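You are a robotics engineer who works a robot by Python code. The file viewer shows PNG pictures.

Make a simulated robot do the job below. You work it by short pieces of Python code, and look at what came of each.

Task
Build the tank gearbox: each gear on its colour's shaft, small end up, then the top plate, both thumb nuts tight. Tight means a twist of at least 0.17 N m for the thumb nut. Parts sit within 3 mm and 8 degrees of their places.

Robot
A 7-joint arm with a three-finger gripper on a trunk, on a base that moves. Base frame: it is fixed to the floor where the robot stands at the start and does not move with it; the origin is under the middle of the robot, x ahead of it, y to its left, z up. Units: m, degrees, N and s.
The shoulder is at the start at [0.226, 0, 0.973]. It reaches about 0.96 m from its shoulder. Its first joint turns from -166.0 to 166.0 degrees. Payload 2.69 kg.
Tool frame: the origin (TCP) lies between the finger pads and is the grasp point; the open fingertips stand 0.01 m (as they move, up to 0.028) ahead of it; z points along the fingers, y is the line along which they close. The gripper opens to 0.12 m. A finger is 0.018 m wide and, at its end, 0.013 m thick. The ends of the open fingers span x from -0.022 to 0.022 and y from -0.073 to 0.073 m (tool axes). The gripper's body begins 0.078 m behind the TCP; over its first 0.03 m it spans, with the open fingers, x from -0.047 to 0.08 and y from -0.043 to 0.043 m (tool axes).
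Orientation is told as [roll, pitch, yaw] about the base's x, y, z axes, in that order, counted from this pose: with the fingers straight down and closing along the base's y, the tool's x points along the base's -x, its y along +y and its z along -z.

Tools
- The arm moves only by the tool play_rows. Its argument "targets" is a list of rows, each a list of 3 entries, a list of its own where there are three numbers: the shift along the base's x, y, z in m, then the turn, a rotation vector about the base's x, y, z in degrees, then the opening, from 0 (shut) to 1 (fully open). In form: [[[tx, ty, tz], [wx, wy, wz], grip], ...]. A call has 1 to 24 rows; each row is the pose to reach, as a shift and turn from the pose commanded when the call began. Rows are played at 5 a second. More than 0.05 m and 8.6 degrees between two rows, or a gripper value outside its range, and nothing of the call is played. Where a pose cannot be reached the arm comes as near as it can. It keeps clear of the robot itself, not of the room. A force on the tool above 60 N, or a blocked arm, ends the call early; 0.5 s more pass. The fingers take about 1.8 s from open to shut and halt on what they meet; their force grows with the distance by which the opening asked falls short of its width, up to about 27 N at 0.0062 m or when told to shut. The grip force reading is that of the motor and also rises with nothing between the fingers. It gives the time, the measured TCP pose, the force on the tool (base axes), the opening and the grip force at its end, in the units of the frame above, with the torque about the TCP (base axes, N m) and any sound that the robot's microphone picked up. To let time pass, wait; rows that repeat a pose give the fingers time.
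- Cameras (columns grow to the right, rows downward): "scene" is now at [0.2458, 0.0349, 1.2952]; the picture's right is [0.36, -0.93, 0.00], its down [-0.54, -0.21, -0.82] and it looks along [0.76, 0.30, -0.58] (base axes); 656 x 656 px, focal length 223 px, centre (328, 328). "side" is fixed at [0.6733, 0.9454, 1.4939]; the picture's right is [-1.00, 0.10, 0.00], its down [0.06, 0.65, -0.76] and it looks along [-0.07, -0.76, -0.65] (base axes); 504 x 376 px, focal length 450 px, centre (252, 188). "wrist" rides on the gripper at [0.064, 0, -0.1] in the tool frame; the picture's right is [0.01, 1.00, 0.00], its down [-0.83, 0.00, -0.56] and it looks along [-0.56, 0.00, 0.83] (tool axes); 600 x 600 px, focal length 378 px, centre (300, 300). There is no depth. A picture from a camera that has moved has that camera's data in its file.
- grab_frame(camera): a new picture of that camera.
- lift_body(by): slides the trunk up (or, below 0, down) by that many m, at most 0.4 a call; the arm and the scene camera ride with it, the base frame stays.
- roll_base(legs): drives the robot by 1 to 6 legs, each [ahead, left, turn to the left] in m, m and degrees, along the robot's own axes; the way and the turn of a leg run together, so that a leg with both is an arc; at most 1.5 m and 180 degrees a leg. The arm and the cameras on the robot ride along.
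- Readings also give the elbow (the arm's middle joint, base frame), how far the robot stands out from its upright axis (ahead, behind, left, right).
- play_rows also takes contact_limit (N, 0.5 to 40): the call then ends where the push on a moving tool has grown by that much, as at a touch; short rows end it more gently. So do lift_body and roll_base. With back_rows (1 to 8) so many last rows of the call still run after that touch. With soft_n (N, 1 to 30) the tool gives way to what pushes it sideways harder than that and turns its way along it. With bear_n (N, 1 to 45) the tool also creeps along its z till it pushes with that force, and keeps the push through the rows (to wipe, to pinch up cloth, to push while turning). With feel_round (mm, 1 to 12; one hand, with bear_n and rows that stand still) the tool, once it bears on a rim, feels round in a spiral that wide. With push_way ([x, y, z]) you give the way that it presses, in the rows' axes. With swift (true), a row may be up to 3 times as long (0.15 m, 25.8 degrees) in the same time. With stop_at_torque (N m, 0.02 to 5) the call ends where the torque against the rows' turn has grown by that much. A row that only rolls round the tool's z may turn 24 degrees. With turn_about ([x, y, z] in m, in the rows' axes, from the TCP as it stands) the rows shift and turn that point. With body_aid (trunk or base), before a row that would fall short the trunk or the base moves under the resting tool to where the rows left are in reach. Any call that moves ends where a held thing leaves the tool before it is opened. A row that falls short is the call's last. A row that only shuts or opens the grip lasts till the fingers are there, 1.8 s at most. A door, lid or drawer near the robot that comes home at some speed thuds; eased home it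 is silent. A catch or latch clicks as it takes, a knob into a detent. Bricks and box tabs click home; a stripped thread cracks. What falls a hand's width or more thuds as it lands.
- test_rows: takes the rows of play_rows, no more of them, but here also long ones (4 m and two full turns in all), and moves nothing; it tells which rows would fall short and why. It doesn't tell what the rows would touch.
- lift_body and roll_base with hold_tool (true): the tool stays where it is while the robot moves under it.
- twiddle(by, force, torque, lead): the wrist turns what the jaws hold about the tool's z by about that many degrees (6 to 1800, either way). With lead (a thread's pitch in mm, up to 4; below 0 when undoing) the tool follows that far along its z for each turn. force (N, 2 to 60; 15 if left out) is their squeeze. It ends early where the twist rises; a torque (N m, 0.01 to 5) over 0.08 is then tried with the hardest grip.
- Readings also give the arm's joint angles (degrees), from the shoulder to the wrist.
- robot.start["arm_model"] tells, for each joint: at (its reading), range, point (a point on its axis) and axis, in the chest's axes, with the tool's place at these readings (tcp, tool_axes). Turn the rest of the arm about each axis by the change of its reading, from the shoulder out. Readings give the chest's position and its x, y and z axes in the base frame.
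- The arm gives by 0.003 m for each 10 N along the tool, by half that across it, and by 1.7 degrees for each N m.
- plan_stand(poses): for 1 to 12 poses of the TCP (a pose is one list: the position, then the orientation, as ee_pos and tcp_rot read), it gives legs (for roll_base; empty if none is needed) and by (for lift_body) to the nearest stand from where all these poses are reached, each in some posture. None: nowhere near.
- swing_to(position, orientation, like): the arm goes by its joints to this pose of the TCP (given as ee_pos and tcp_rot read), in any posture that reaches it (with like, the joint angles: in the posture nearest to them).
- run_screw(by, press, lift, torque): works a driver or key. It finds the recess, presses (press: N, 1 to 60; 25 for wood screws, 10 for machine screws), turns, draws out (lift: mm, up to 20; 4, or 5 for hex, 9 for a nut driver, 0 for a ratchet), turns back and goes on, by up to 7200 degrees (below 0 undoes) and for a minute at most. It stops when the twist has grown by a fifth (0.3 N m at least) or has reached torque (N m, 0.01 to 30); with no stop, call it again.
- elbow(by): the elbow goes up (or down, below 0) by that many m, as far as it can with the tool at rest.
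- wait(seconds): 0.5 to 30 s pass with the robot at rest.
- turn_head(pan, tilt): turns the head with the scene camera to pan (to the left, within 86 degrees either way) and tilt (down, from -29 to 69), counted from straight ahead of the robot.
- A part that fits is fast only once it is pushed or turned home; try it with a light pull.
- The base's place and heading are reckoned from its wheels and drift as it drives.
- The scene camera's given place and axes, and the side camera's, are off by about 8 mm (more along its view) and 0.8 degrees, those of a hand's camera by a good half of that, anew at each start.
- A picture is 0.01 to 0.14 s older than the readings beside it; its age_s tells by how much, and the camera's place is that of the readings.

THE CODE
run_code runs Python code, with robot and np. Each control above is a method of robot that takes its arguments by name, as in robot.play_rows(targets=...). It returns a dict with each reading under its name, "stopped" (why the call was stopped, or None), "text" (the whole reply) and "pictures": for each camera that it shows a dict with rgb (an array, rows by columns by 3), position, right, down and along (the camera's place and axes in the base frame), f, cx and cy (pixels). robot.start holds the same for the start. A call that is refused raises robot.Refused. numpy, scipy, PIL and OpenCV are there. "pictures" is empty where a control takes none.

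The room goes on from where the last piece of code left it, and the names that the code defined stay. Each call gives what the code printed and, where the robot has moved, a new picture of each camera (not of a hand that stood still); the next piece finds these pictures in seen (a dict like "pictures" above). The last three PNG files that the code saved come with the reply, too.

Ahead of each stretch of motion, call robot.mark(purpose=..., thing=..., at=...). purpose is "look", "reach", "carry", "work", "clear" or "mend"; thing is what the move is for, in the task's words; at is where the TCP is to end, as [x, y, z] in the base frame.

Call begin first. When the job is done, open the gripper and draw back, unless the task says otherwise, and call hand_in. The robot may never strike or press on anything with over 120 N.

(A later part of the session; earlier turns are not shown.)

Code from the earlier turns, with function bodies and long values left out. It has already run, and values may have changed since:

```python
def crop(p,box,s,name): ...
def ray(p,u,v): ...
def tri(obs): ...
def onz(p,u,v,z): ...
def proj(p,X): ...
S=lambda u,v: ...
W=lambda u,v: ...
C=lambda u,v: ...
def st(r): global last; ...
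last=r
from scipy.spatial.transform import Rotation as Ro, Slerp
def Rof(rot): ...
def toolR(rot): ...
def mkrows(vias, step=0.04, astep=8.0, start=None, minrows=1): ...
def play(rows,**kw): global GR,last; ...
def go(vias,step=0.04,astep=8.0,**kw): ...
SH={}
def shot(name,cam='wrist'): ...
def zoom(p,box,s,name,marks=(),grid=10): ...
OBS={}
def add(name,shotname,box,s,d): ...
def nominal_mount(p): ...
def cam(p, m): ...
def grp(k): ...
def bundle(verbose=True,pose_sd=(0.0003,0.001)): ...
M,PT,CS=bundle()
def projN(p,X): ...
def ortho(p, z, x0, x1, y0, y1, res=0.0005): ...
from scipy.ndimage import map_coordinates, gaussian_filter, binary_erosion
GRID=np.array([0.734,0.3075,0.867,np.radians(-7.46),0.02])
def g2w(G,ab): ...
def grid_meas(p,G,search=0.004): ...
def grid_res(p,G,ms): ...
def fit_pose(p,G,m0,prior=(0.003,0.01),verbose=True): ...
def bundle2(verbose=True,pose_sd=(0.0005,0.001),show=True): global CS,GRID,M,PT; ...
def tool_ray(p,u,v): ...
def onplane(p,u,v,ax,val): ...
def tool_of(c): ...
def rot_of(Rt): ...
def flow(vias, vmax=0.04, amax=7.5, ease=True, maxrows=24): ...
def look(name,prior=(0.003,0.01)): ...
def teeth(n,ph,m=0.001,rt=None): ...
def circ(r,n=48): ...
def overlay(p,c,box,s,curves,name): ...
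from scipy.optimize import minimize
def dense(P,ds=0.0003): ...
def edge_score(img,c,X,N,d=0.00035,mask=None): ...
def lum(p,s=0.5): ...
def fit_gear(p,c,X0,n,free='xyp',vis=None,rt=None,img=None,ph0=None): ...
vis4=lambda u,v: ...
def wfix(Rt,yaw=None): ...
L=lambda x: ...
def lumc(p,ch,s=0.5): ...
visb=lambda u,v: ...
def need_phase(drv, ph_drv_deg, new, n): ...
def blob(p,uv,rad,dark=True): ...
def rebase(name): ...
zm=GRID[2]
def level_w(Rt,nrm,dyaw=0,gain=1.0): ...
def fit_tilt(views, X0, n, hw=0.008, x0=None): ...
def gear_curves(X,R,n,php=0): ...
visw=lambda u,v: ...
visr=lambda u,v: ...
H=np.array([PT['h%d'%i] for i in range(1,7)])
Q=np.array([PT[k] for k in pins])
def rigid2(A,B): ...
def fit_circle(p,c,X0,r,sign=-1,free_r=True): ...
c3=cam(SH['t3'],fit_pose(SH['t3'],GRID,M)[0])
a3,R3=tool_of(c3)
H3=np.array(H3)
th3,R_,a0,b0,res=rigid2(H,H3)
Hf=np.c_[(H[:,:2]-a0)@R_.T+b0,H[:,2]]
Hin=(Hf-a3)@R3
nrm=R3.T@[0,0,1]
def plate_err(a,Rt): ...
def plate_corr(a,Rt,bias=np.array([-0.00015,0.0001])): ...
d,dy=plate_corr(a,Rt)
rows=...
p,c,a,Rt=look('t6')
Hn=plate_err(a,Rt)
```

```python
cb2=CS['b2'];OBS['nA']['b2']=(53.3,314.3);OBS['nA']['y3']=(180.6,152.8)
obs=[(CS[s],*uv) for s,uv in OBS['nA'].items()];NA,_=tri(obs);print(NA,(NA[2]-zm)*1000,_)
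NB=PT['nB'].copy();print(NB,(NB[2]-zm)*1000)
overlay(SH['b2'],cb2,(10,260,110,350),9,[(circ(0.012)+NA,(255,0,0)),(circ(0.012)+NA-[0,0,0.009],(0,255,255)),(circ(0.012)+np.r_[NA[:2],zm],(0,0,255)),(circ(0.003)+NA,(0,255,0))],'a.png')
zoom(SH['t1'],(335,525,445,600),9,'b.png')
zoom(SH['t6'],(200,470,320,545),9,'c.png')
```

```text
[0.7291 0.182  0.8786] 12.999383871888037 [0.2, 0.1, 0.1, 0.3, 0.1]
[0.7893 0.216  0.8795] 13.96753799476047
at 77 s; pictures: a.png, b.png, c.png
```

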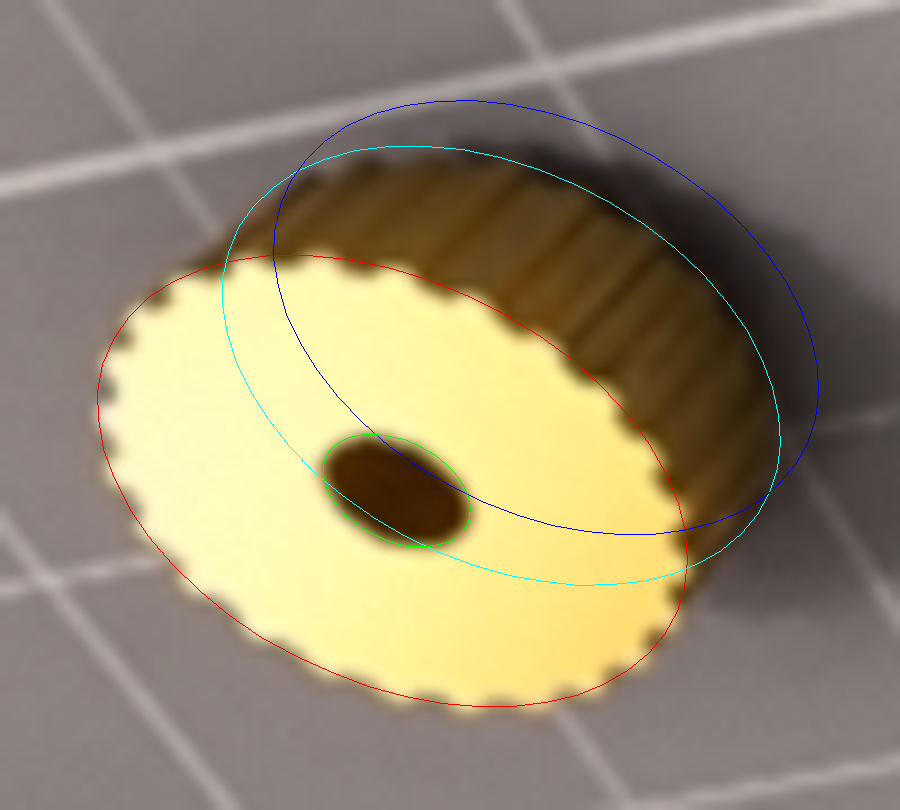

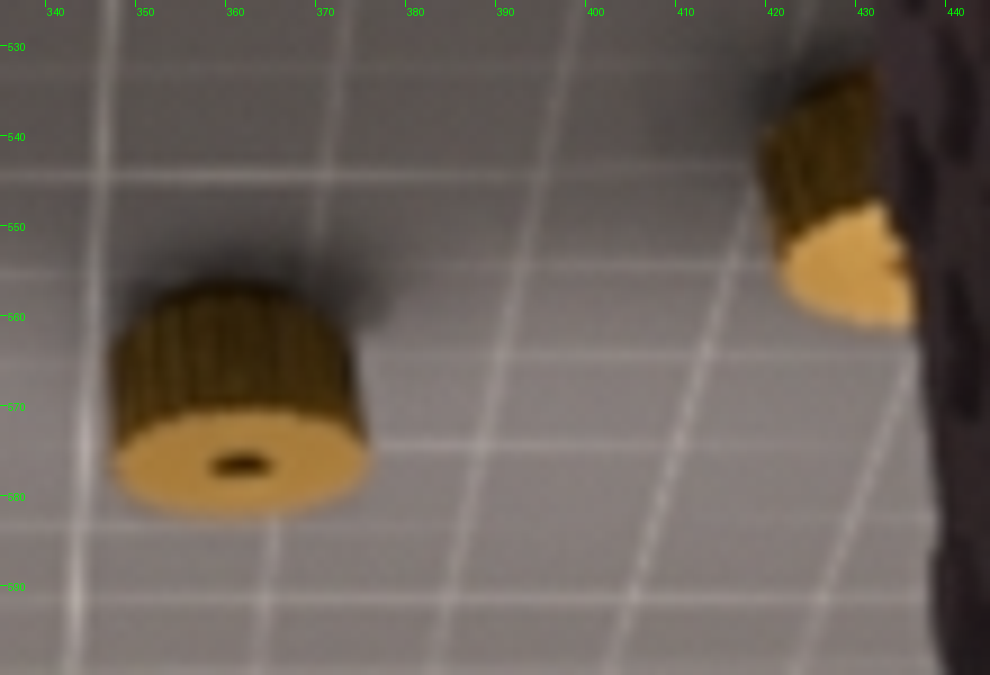

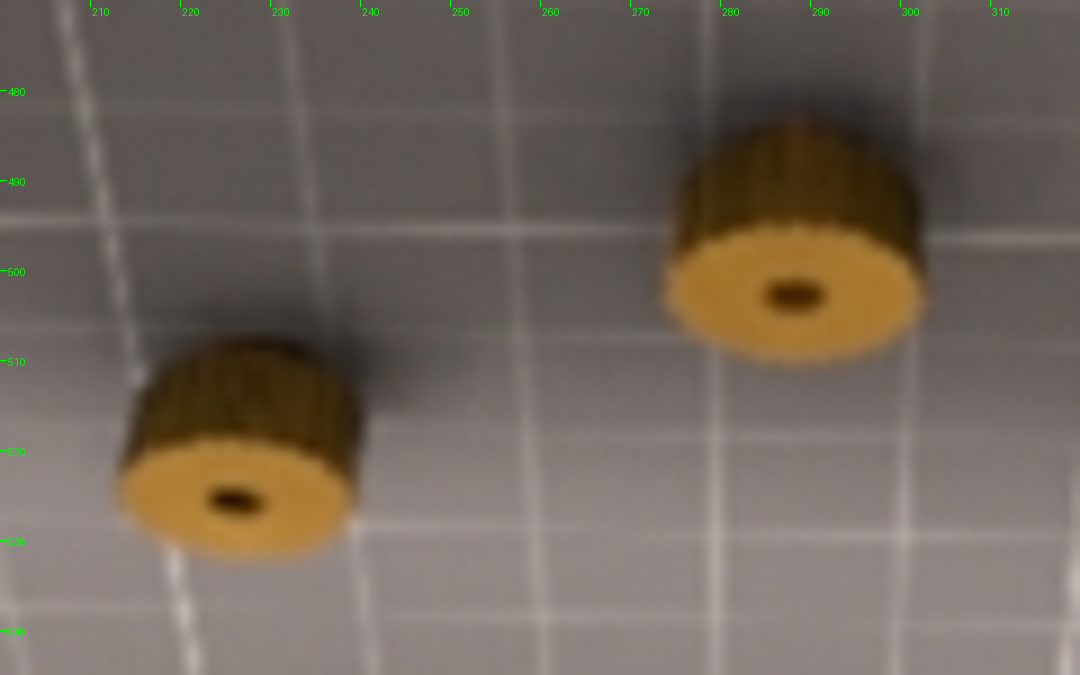

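```python
HN=0.013
NB=onz(CS['y1'],*OBS['nB']['y1'],zm+HN);print(NB)
e=np.array(last['ee_pos'])
robot.mark(purpose="clear",thing="top plate",at=[float(e[0]),float(e[1]),float(e[2]+0.03)])
r=play([[[0,0,0],[0,0,0],0.375],[[0,0,0.012],[0,0,0],0.375],[[0,0,0.03],[0,0,0],0.375]])
p,c,a,Rt=look('t7')
Hs=Q.copy();Hs[:,2]=zm+0.0632
overlay(p,c,(235,5,375,465),3,[(circ(rr)+h,(255,0,0)) for h,rr in zip(Hs,(.0036,.003,.003,.003,.003,.0036))],'b.png')
T=np.array([NB[0]-0.0008,NB[1]-0.0003,zm+0.046])
robot.mark(purpose="reach",thing="first thumb nut",at=[float(T[0]),float(T[1]),0.893])
rows=flow([([0.808,0.33,0.98],[0,0,-96],0.33),([T[0]+0.002,T[1]+0.016,0.94],[0,0,-96],0.3),(T,[0,0,-96],0.3)])
print(len(rows),robot.test_rows(targets=rows)['text'])
r=play(rows)
p,c,a,Rt=look('n1')
overlay(p,c,(200,150,400,350),5,[(circ(0.012)+NB,(255,0,0)),(circ(0.003)+NB,(255,0,0))],'a.png')
```

```text
[0.7894 0.2159 0.8786]
{'t': 77.8, 'stopped': None, 'ee_pos': [0.8235, 0.4636, 0.979], 'tcp_rot': [0.0, 0.2, -96.1], 'contact_force': [0.5, -0.4, 0.3], 'moment': [0.01, 0.02, -0.01], 'finger_gap': 0.0445, 'grip_force': 0.2, 'joint angles': [28.8, 112.2, -68.4, 106.1, -62.0, 102.7, 1.3]}
["joints allow a turn about the tool's z of: [170.0, -180.0]"]
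261 252 rms 0.302 [ 3.3498  1.7009 -0.7992] [-0.2338  0.0759 -0.5482]
t7 tool [0.8244 0.465  0.9789] [ -0.02   0.3  -95.88] h 113.3 off [ 0.9  1.4 -0.1]
8 every row is in reach
{'t': 79.8, 'stopped': None, 'ee_pos': [0.7875, 0.2186, 0.9103], 'tcp_rot': [0.0, 0.1, -96.1], 'contact_force': [-0.4, -0.1, -0.7], 'moment': [0.0, 0.01, 0.04], 'finger_gap': 0.0363, 'grip_force': 0.0, 'joint angles': [73.4, 103.3, -65.0, 129.0, -63.6, 100.0, -22.6]}
["joints allow a turn about the tool's z of: [60.0, -150.0]"]
173 162 rms 0.36 [ 1.7521 -0.7386  0.9464] [ 0.006  -0.0097 -0.5354]
n1 tool [0.788  0.2194 0.9101] [  0.01   0.33 -95.84] h 44.5 off [ 0.5  0.8 -0.2]
at 80 s; pictures: scene, wrist, side, b.png, a.png
```

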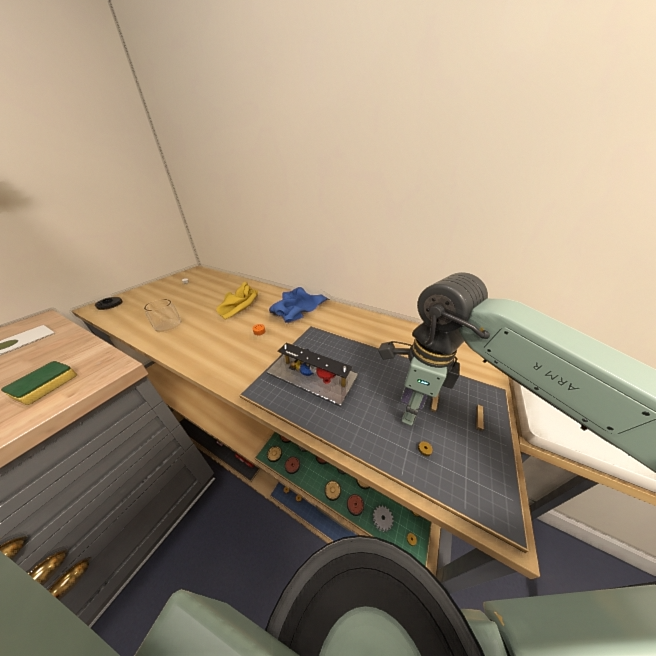

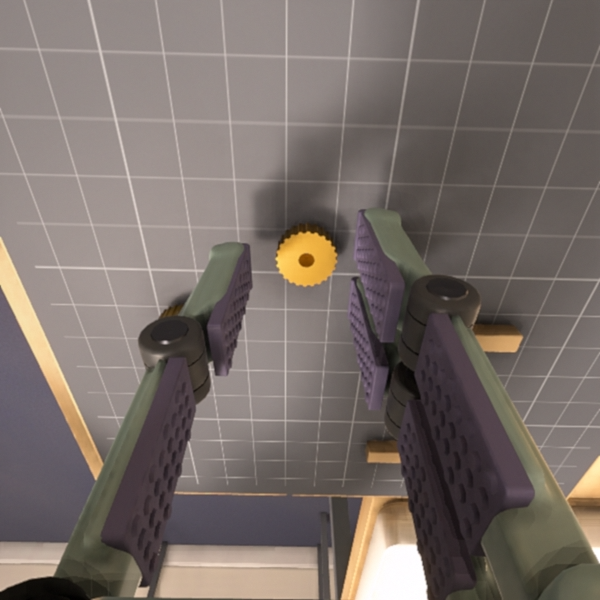

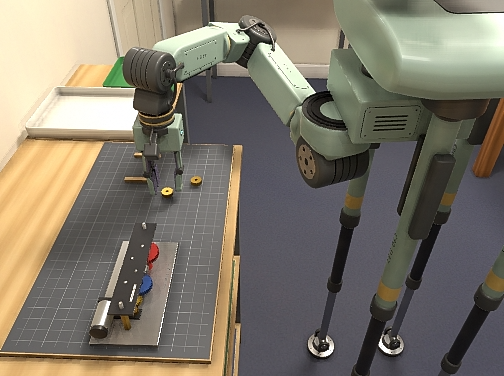

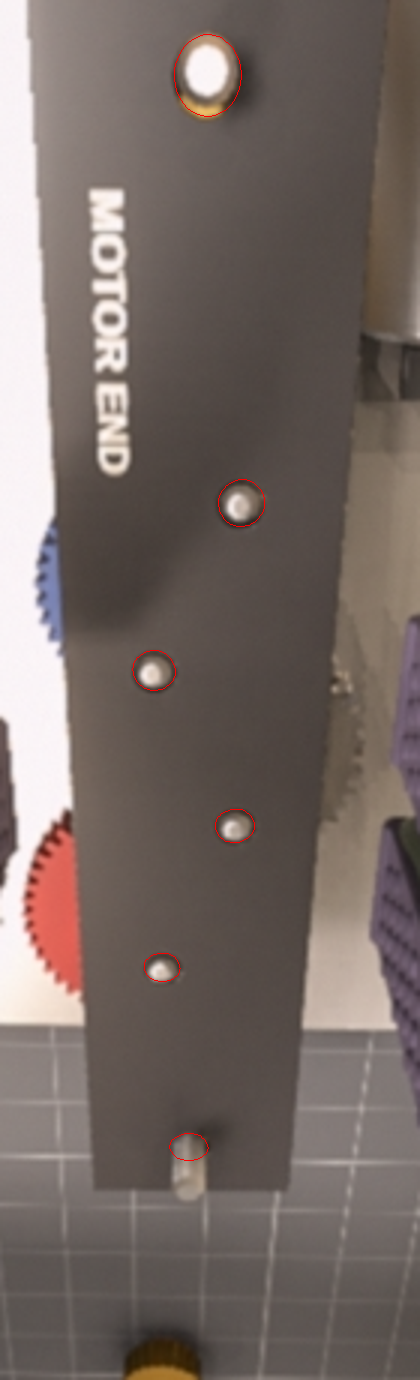

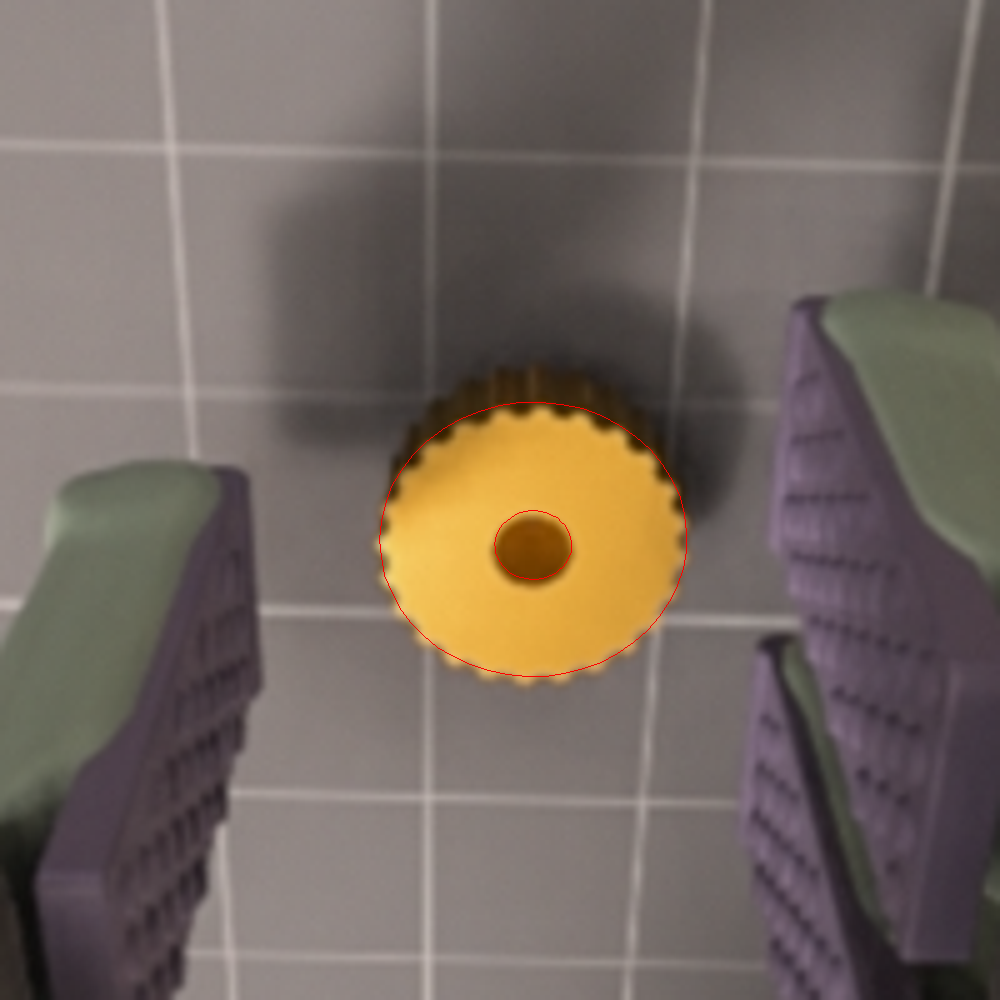

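```python
X,_=tri([(CS['p1'],*OBS['nB']['p1']),(CS['y1'],*OBS['nB']['y1']),(c,200+532/5,150+550/5)]);print(X,(X[2]-zm)*1000,_)
HN=0.0135
Nb=onz(c,200+532/5,150+550/5,zm+HN)
w,Rn=wfix(Rt);w=w*0.6
d=np.r_[Nb[:2],zm]-(a+Rn@np.array([-0.0013,0.0003,0.0262]));print(d,w)
r=play([[L([d[0],d[1],d[2]*0.55]),L(w),0.28],[L([d[0],d[1],d[2]*0.9]),L(w),0.26],[L(d),L(w),0.24],[L(d),L(w),0.0]])
p,c,a,Rt=look('n2')
X,r_=fit_circle(p,c,Nb,0.003);print(X,r_,Rt.T@(X-a))
overlay(p,c,(230,200,370,340),7,[(circ(0.012)+X,(255,0,0)),(circ(0.003)+X,(255,0,0))],'a.png')
```

```text
[0.7893 0.216  0.8795] 13.901119487435443 [0.1, 0.1, 0.0]
[ 0.0012 -0.0023 -0.0183] [-0.1955  0.0231  0.    ]
{'t': 81.3, 'stopped': None, 'ee_pos': [0.7882, 0.216, 0.8918], 'tcp_rot': [0.0, 0.1, -96.1], 'contact_force': [-1.2, 0.3, 0.3], 'moment': [-0.02, 0.04, -0.01], 'finger_gap': 0.0225, 'grip_force': 26.9, 'joint angles': [73.8, 101.9, -67.4, 130.2, -66.0, 98.8, -22.8]}
["joints allow a turn about the tool's z of: [70.0, -150.0]"]
150 135 rms 0.389 [ 2.3565  0.0185 -0.1374] [-0.0394 -0.0162 -0.4777]
n2 tool [0.7893 0.2168 0.8916] [ -0.08   0.2  -95.92] h 26.0 off [ 1.1  0.8 -0.2]
[0.7895 0.2157 0.8791] 0.003004306077720787 [-0.0012  0.0003  0.0125]
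at 81 s; pictures: scene, wrist, side, a.png
```

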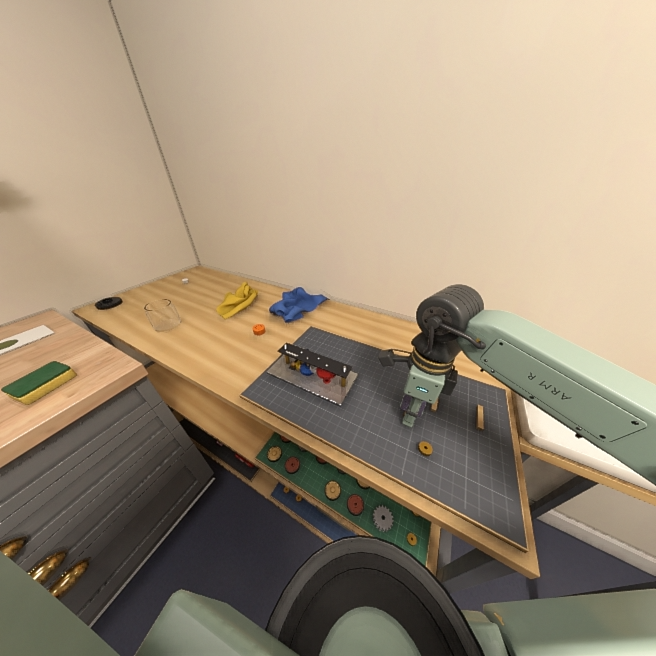

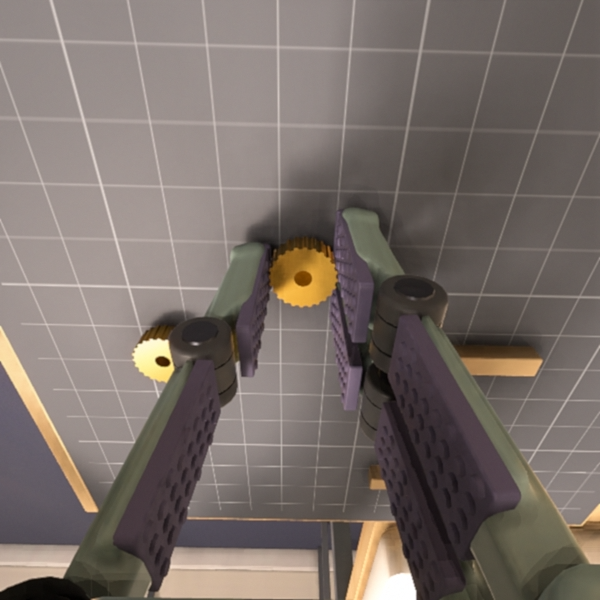

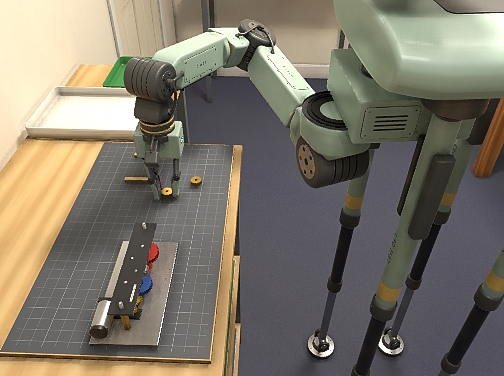

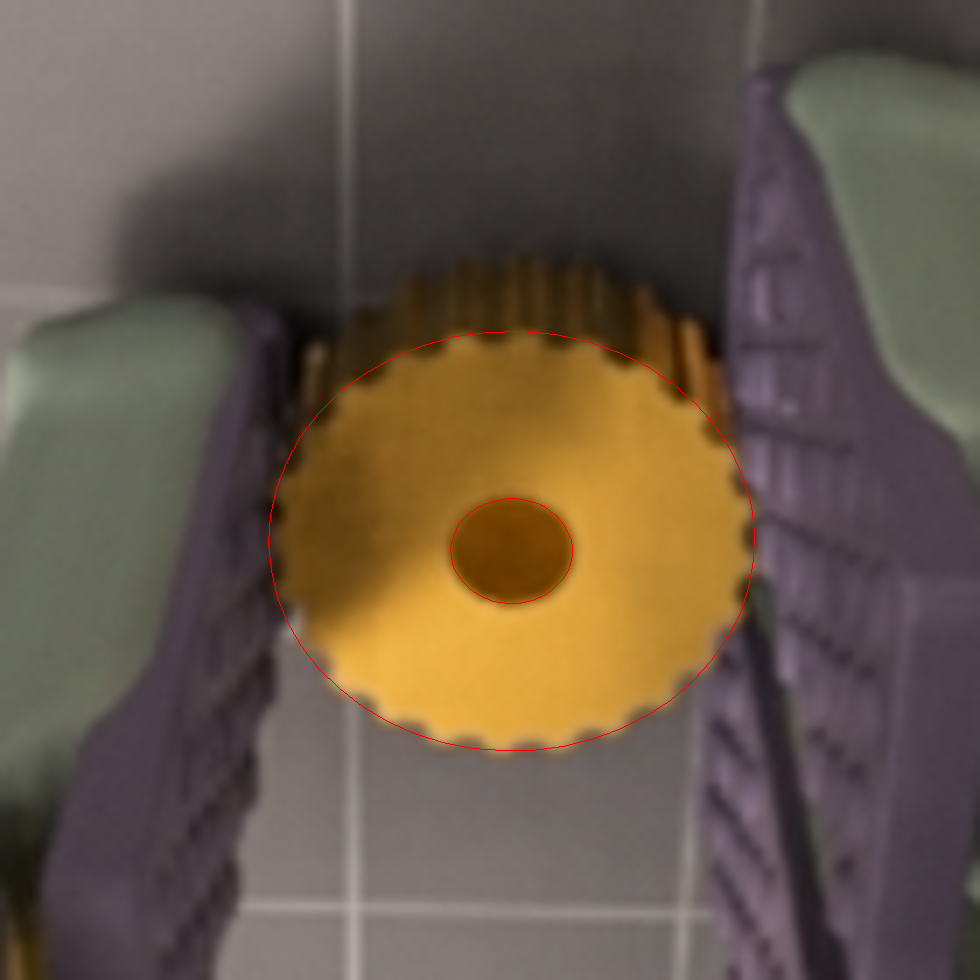

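```python
nrm=Rt.T@[0,0,1];top_n=Rt.T@(X-a);und=top_n-nrm*HN
yaw=45;Rn=toolR([0,0,yaw]);S_=PT['studL']
T=S_+[0,0,0.008]-Rn@und-np.array([-0.0005,-0.001,-0.001])
robot.mark(purpose="carry",thing="first thumb nut",at=[float(T[0]),float(T[1]),0.965])
e=np.array(last['ee_pos'])
rows=flow([(e+[0,0.003,0.035],[0,0,-85],0),([0.80,0.31,0.982],[0,0,-40],0),([T[0]-0.004,T[1]-0.03,0.984],[0,0,yaw-14],0),(T,[0,0,yaw],0)],amax=8)
print(len(rows),robot.test_rows(targets=rows)['text'])
r=play(rows)
p,c,a,Rt=look('n3')
print('under',(a+Rt@und-S_)*1000,'tilt',np.degrees(Rt@nrm)[:2])
overlay(p,c,(140,20,400,340),4,[(circ(0.012)+a+Rt@top_n,(255,0,0))]+[(circ(0.0013)+q,(0,255,255)) for q in Q],'a.png')
```

```text
19 every row is in reach
{'t': 85.6, 'stopped': None, 'ee_pos': [0.8317, 0.5335, 0.974], 'tcp_rot': [-0.1, 0.0, 44.8], 'contact_force': [-0.4, 0.8, -1.0], 'moment': [-0.04, -0.01, 0.0], 'finger_gap': 0.0225, 'grip_force': 27.3, 'joint angles': [15.3, 108.7, -70.1, 97.5, -68.0, 106.2, -135.7]}
["joints allow a turn about the tool's z of: [310.0, -40.0]"]
70 68 rms 0.281 [ 2.7644 -0.4782  0.6439] [-0.3956 -0.1047 -0.6418]
n3 tool [0.831  0.5328 0.9737] [-0.21 -0.19 44.98] h 108.1 off [-0.7 -0.7 -0.3]
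under [ 0.3592 -0.7966  8.6449] tilt [-0.3711 -0.1863]
at 86 s; pictures: scene, wrist, side, a.png
```

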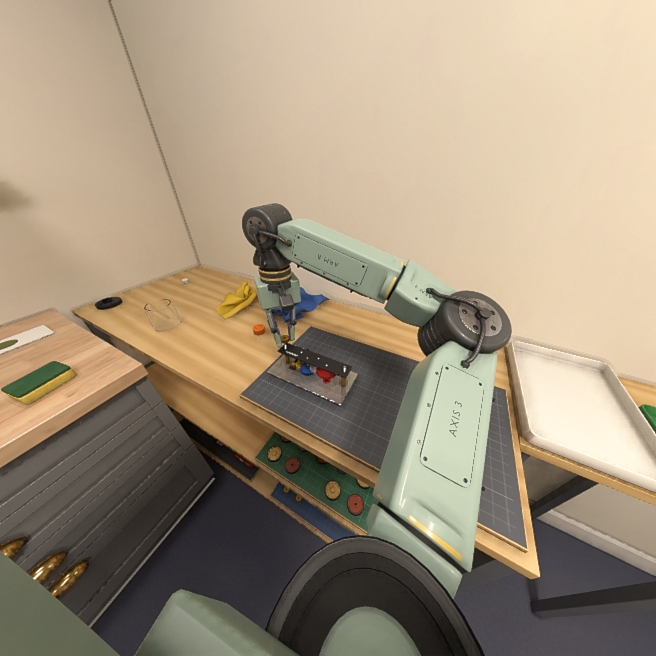

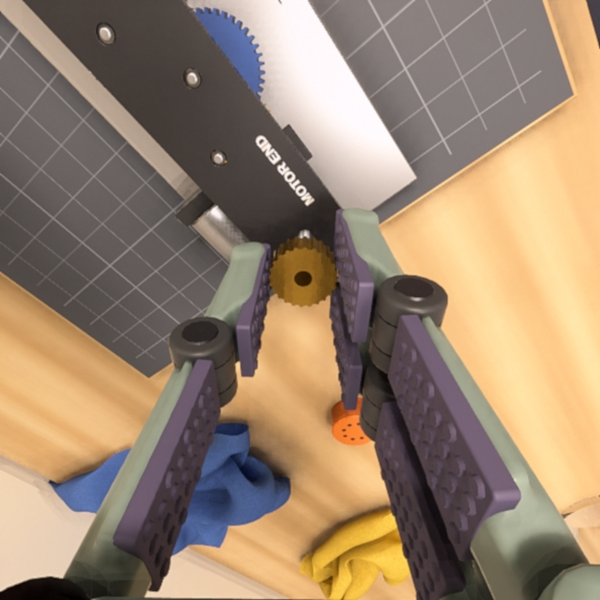

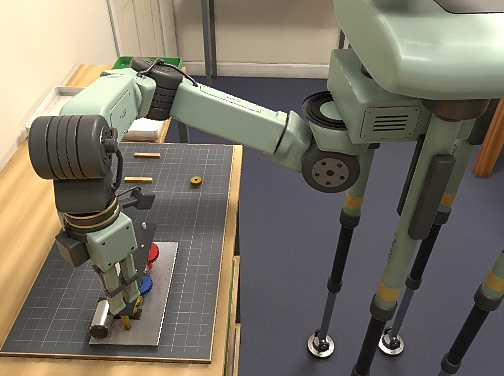

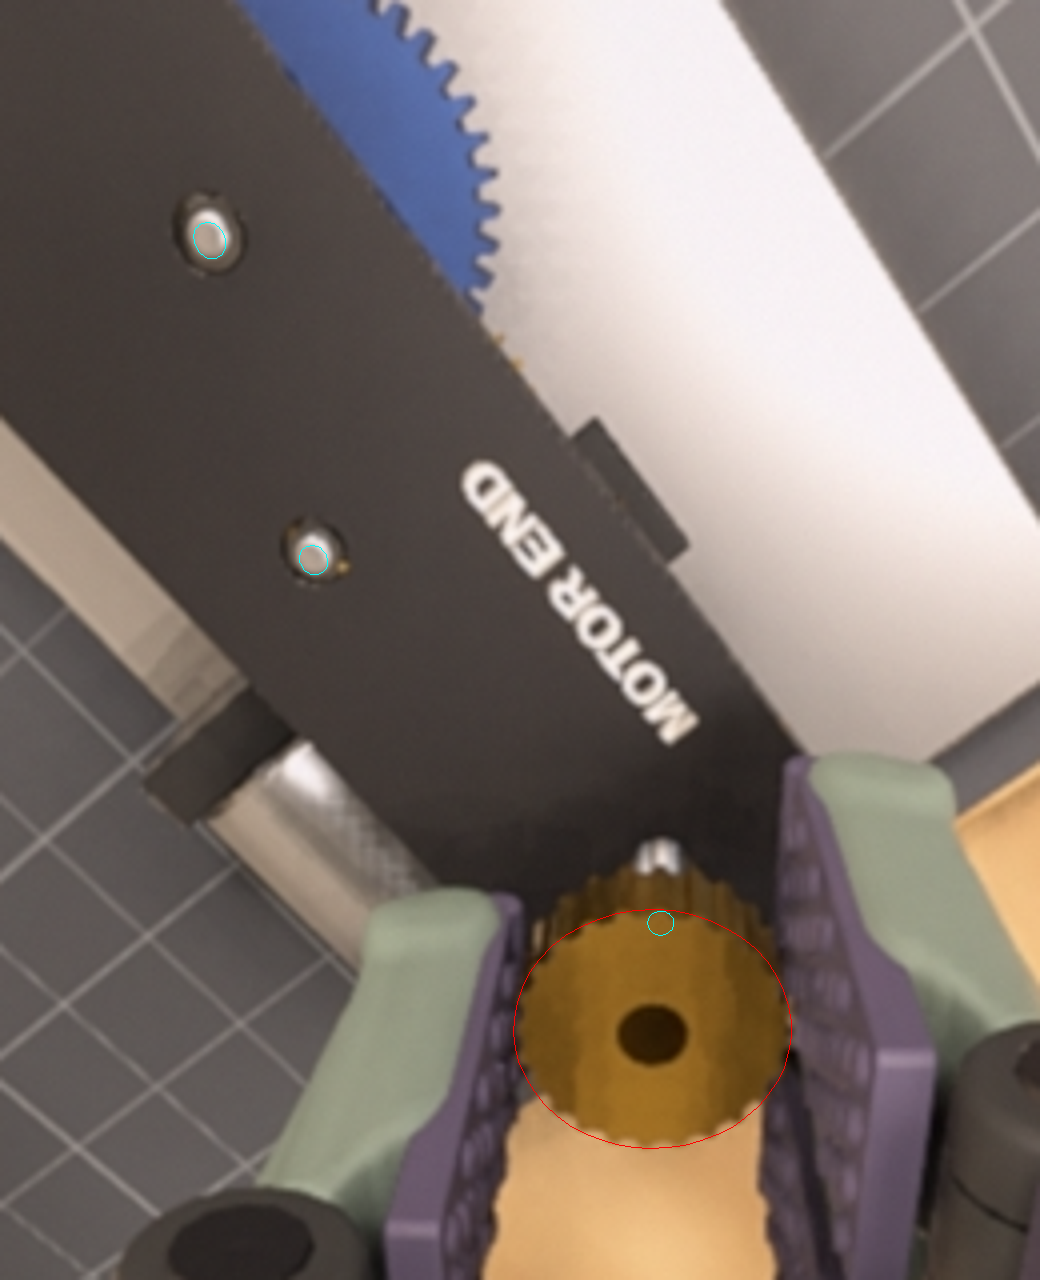

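```python
w=level_w(Rt,nrm,0,0.6);Rn=Ro.from_rotvec(w,degrees=True).as_matrix()@Rt
d=S_-(a+Rn@und)+[-0.0001,0.0001,0];print(d,w)
rows=[[L([d[0],d[1],-z]),L(w),0.0] for z in(0.003,0.006,0.0075,0.009,0.0105,0.012,0.0135,0.015)]
r=play(rows,contact_limit=3.5)
p,c,a,Rt=look('n4')
print('under',(a+Rt@und-S_)*1000,'tilt',np.degrees(Rt@nrm)[:2])
overlay(p,c,(200,130,380,330),5,[(circ(0.012)+a+Rt@top_n,(255,0,0))]+[(circ(0.0013)+q,(0,255,255)) for q in Q],'a.png')
```

```text
[-0.0004  0.0009 -0.0086] [-0.1118  0.2227  0.    ]
{'t': 87.8, 'stopped': None, 'ee_pos': [0.8312, 0.5347, 0.961], 'tcp_rot': [0.1, 0.1, 45.1], 'contact_force': [-2.1, -0.8, -0.7], 'moment': [-0.02, 0.07, 0.0], 'finger_gap': 0.0225, 'grip_force': 26.9, 'joint angles': [15.5, 107.5, -71.1, 98.8, -68.9, 105.2, -135.7]}
["joints allow a turn about the tool's z of: [310.0, -40.0]"]
64 62 rms 0.297 [ 2.4192 -1.439   0.9919] [-0.4234 -0.1444 -0.7042]
n4 tool [0.8308 0.5333 0.9593] [-0.07 -0.   45.37] h 93.7 off [-0.4 -1.4 -1.7]
under [ 0.0543 -0.3037 -5.7246] tilt [-0.1362 -0.1513]
at 88 s; pictures: scene, wrist, side, a.png
```

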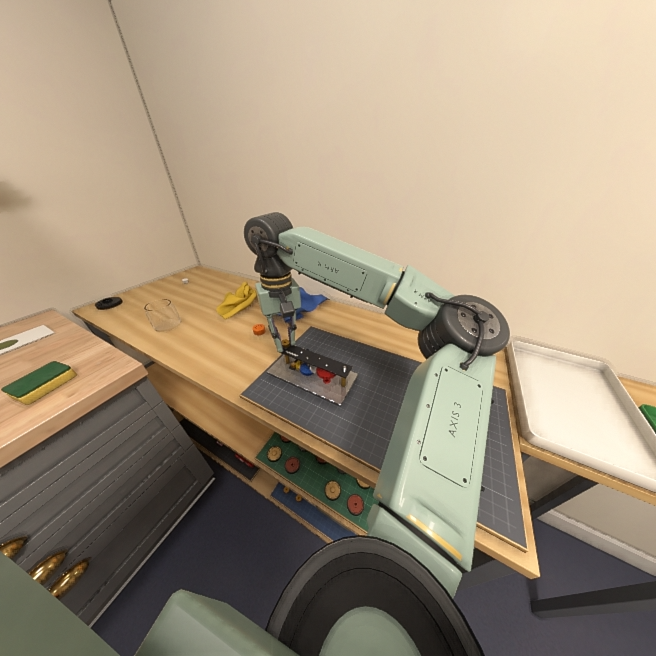

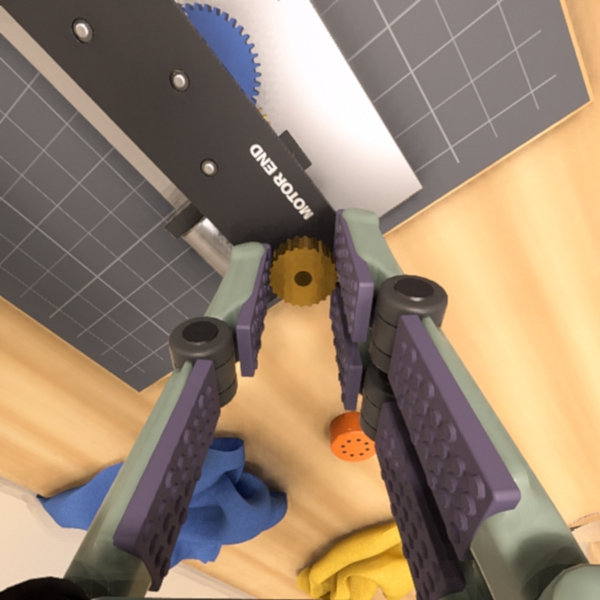

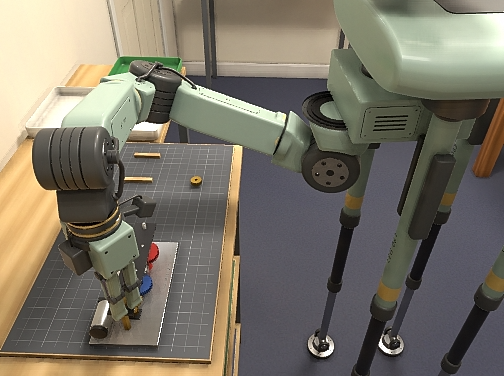

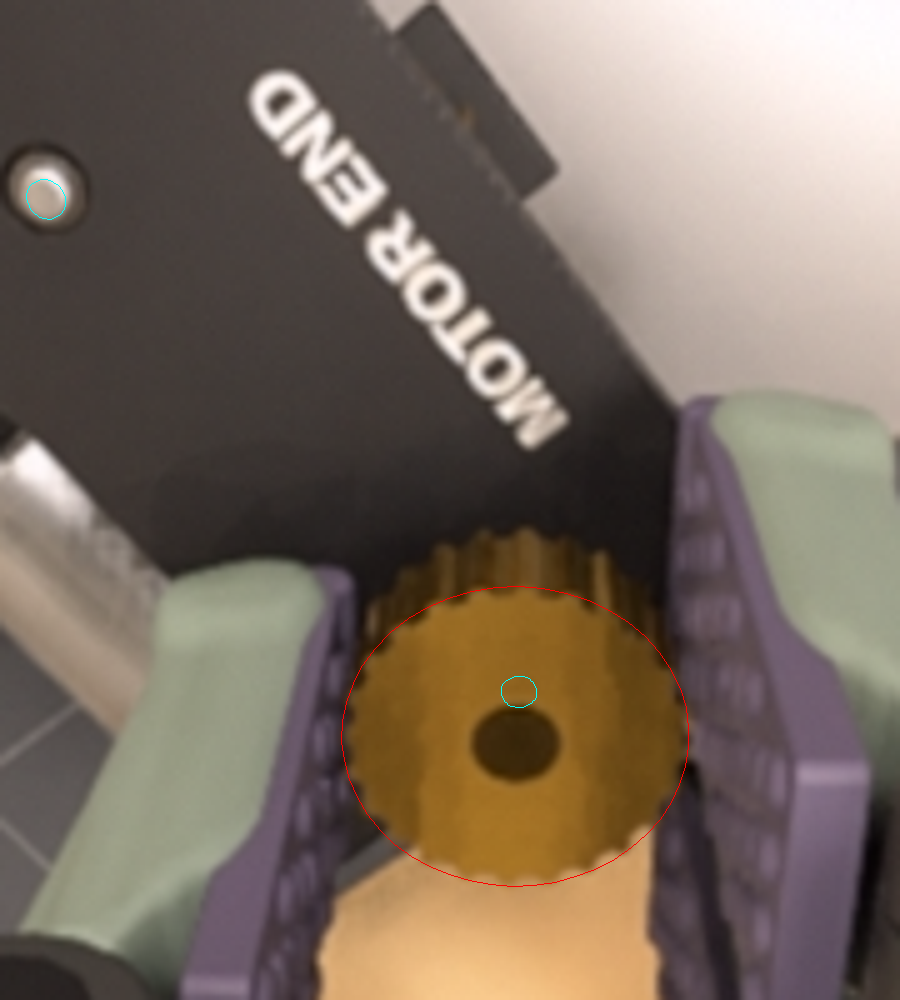

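```python
rows=[[[-0.0003,0.0,-z],[0,0,0],0.0] for z in(0.0007,0.0014,0.0021,0.0028,0.0035,0.0042,0.005,0.006)]
r=play(rows,contact_limit=3)
p,c,a,Rt=look('n5')
U=a+Rt@und;print('under',(U-S_)*1000,'over mat',(U[2]-zm)*1000,'tilt',np.degrees(Rt@nrm)[:2])
overlay(p,c,(200,130,380,330),5,[(circ(0.012)+a+Rt@top_n,(255,0,0))]+[(circ(0.0013)+q,(0,255,255)) for q in Q],'a.png')
```

```text
{'t': 88.7, 'stopped': "stopped in row 2: the force on the tool changed by as much as was asked; the commanded pose now lies on the row's line, as far along as the tool got", 'ee_pos': [0.8312, 0.5336, 0.9592], 'tcp_rot': [0.0, 0.0, 45.1], 'contact_force': [-0.5, -0.4, 0.0], 'moment': [-0.04, 0.0, 0.03], 'finger_gap': 0.0225, 'grip_force': 26.7, 'joint angles': [15.6, 107.5, -71.1, 99.0, -69.0, 105.1, -135.6]}
["joints allow a turn about the tool's z of: [310.0, -40.0]", "stopped in row 2: the force on the tool changed by as much as was asked; the commanded pose now lies on the row's line, as far along as the tool got"]
64 62 rms 0.296 [ 2.9947 -1.3741  1.5608] [-0.4255 -0.0843 -0.6902]
n5 tool [0.8308 0.5333 0.9585] [-0.08 -0.1  45.38] h 93.0 off [-0.4 -0.3 -0.7]
under [ 0.0542 -0.3244 -6.4858] over mat 66.9446859715691 tilt [-0.209  -0.2108]
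at 89 s; pictures: scene, wrist, side, a.png
```

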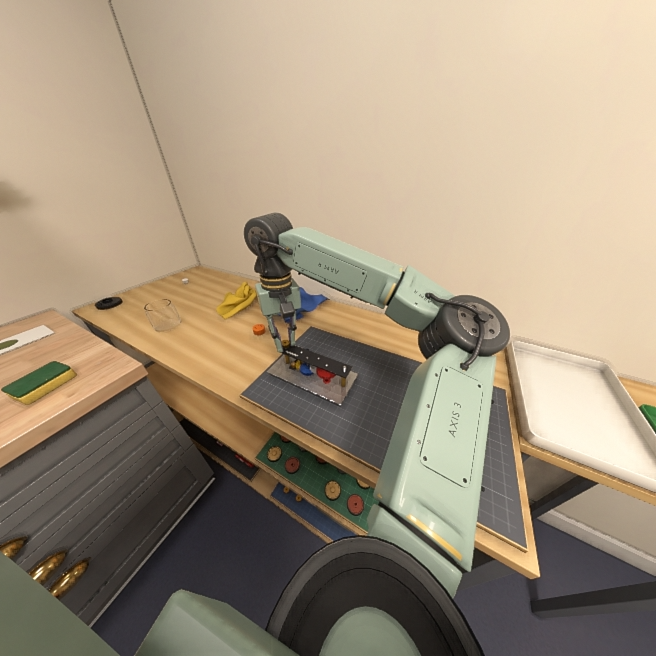

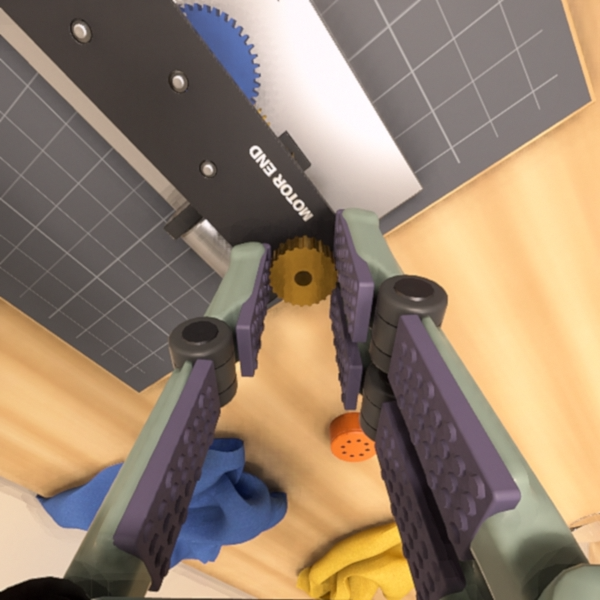

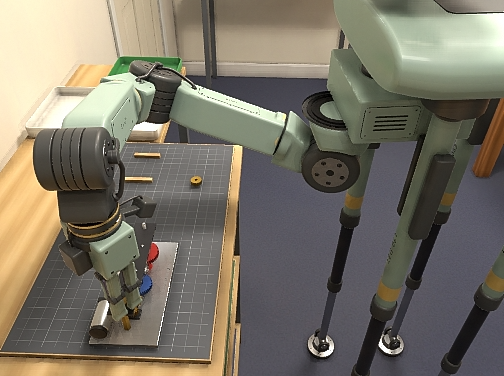

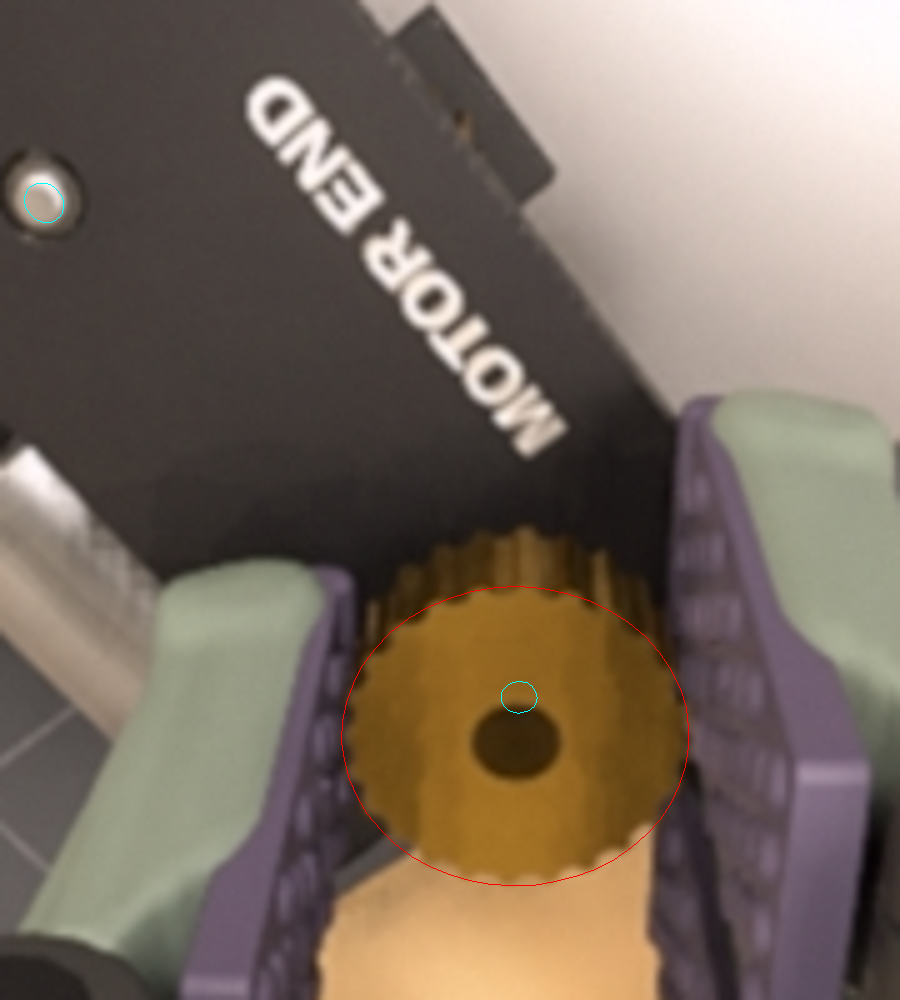

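```python
e=last['ee_pos']
robot.mark(purpose="work",thing="first thumb nut",at=[e[0],e[1],e[2]-0.0037])
rows=[[[0,0,0],[0,0,-float(x)],0.0] for x in [6,18]+list(np.arange(40,290,22.0))+[292,296]]
print(len(rows),robot.test_rows(targets=rows)['text'])
r=play(rows,bear_n=4,stop_at_torque=0.2)
p,c,a,Rt=look('n6')
U=a+Rt@und;print('under',(U-S_)*1000,'over mat',(U[2]-zm)*1000,'tilt',np.degrees(Rt@nrm)[:2])
overlay(p,c,(200,130,380,330),5,[(circ(0.012)+a+Rt@top_n,(255,0,0))]+[(circ(0.0013)+q,(0,255,255)) for q in Q],'a.png')
```

```text
16 every row is in reach
{'t': 92.5, 'stopped': None, 'ee_pos': [0.8313, 0.5346, 0.9587], 'tcp_rot': [0.0, -0.2, 108.8], 'contact_force': [0.1, 0.5, 4.9], 'moment': [0.0, 0.06, 0.03], 'finger_gap': 0.0225, 'grip_force': 26.5, 'joint angles': [19.8, 125.0, -84.9, 99.0, -54.6, 88.9, 152.0]}
["joints allow a turn about the tool's z of: [20.0, -330.0]"]
54 52 rms 0.36 [5.8852 0.4012 0.0038] [-0.4451 -0.0036 -0.5846]
n6 tool [0.8328 0.533  0.958 ] [ -0.05  -0.47 109.02] h 92.4 off [ 1.5 -1.6 -0.7]
under [ 0.5639 -0.5046 -7.0032] over mat 66.42727340534871 tilt [ 0.2506 -0.6263]
at 92 s; pictures: scene, wrist, side, a.png
```

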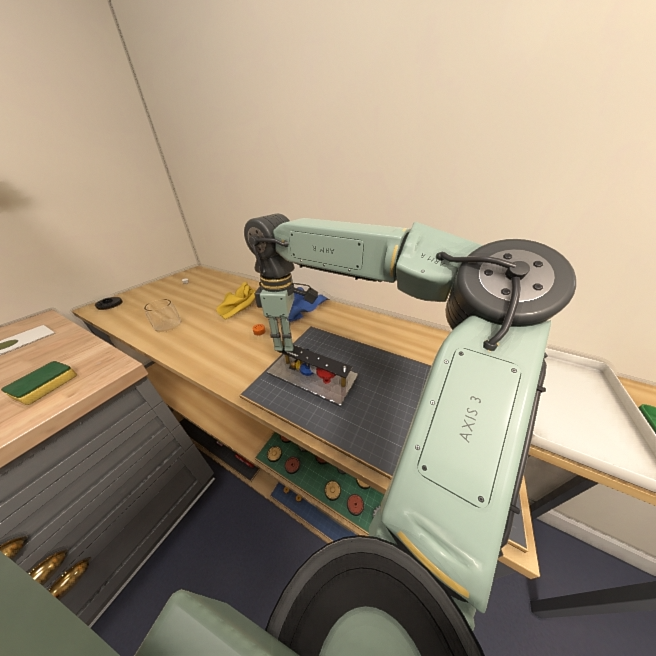

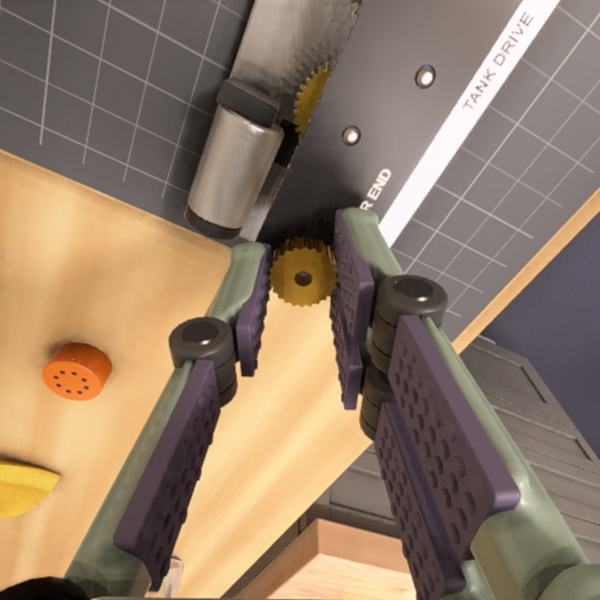

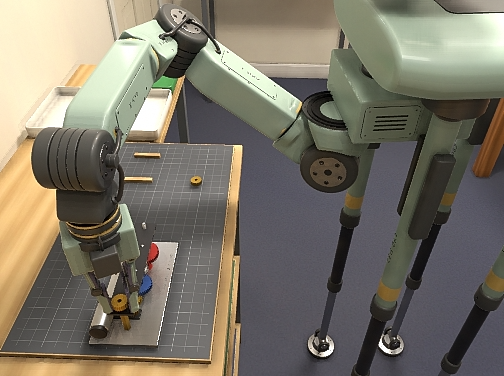

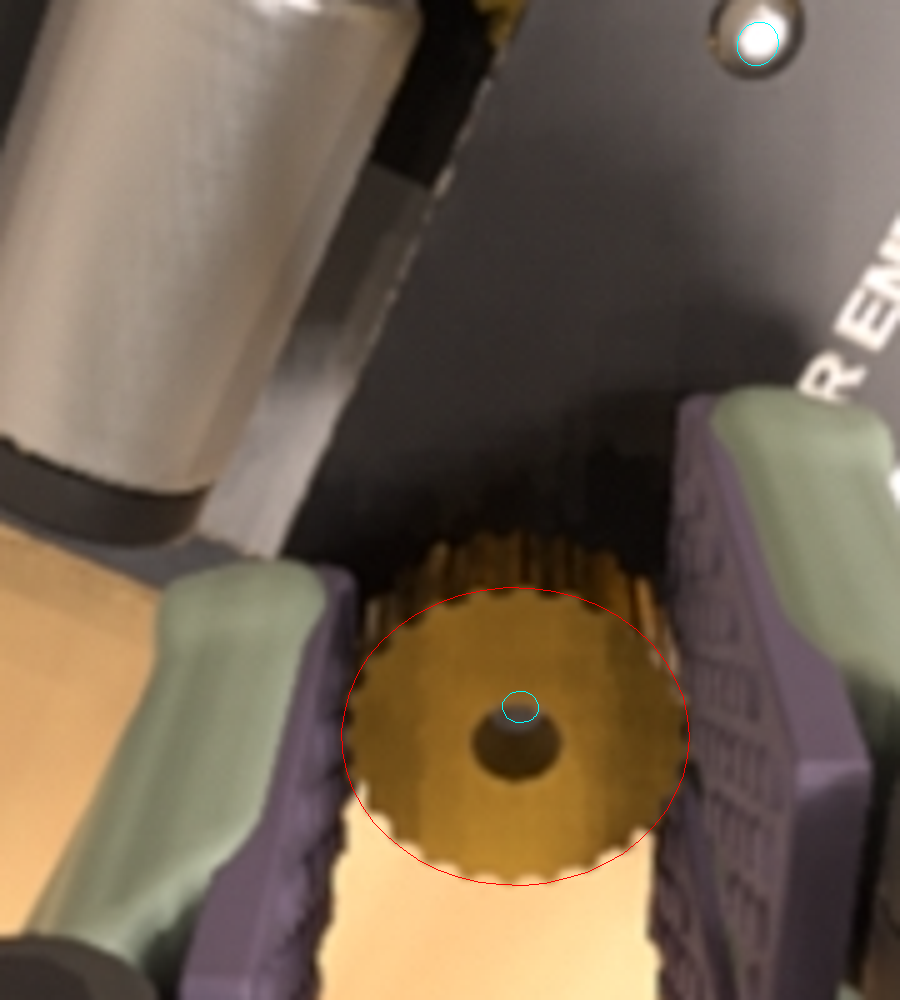

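```python
r=robot.twiddle(by=1500,force=15,torque=0.24,lead=1.0);last=r;print(r['text'])
GR=r['finger_gap']/0.12
p,c,a,Rt=look('n7')
def nut_top(p,c,S,uv0=None):
    # height of the nut's top on the stud's axis
    img=lum(p);P,N=dense(circ(0.003,40),ds=1);best=[]
    for h in np.arange(0.074,0.084,0.0002):
        X=P+[S[0],S[1],zm+h];best.append((edge_score(img,c,X,N,0.0003),h))
    return min(best)[1]
h=nut_top(p,c,S_);print('nut top over mat',h*1000)
overlay(p,c,(200,170,400,370),5,[(circ(0.012)+[S_[0],S_[1],zm+0.0632+HN],(255,0,0)),(circ(0.003)+[S_[0],S_[1],zm+0.0632+HN],(255,0,0))]+[(circ(0.0013)+q,(0,255,255)) for q in Q],'a.png')
```

```text
t: 155.5
ee_pos: [0.8306, 0.5343, 0.9547]
tcp_rot: [-0.6, -0.3, 108.2]
contact_force: [-0.2, 0.7, 0.0]
mean force: [0.12, -0.33, -0.11]
moment: [0.02, -0.02, -0.02]
finger_gap: 0.0351
grip_force: 0.0
joint angles: [20.2, 123.8, -84.0, 100.1, -56.1, 88.7, 153.6]
elbow: [0.7505, 0.1777, 1.174]
trunk travel left (down, up): [-0.547, 0.066]
robot x, y, heading: [0.2306, 0.2484, 0.6]
stands out: [0.648, 0.306, 0.333, 0.306]
chest position: [0.3584, 0.2453, 0.9704]
chest axes: [[1.0, 0.0062, 0.0], [-0.0062, 1.0, 0.0], [0.0, 0.0, 1.0]]
head pan, tilt: [21.2, 35.4]
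fingers rolled: 1080.0
strokes: 7
48 45 rms 0.327 [ 3.0948 -1.7416  0.3623] [-0.3807 -0.0588 -0.5081]
n7 tool [0.8328 0.5326 0.9538] [ -0.6   -0.55 108.37] h 88.2 off [ 2.2 -1.7 -0.9]
nut top over mat 75.80000000000005
at 156 s; pictures: scene, wrist, side, a.png
```

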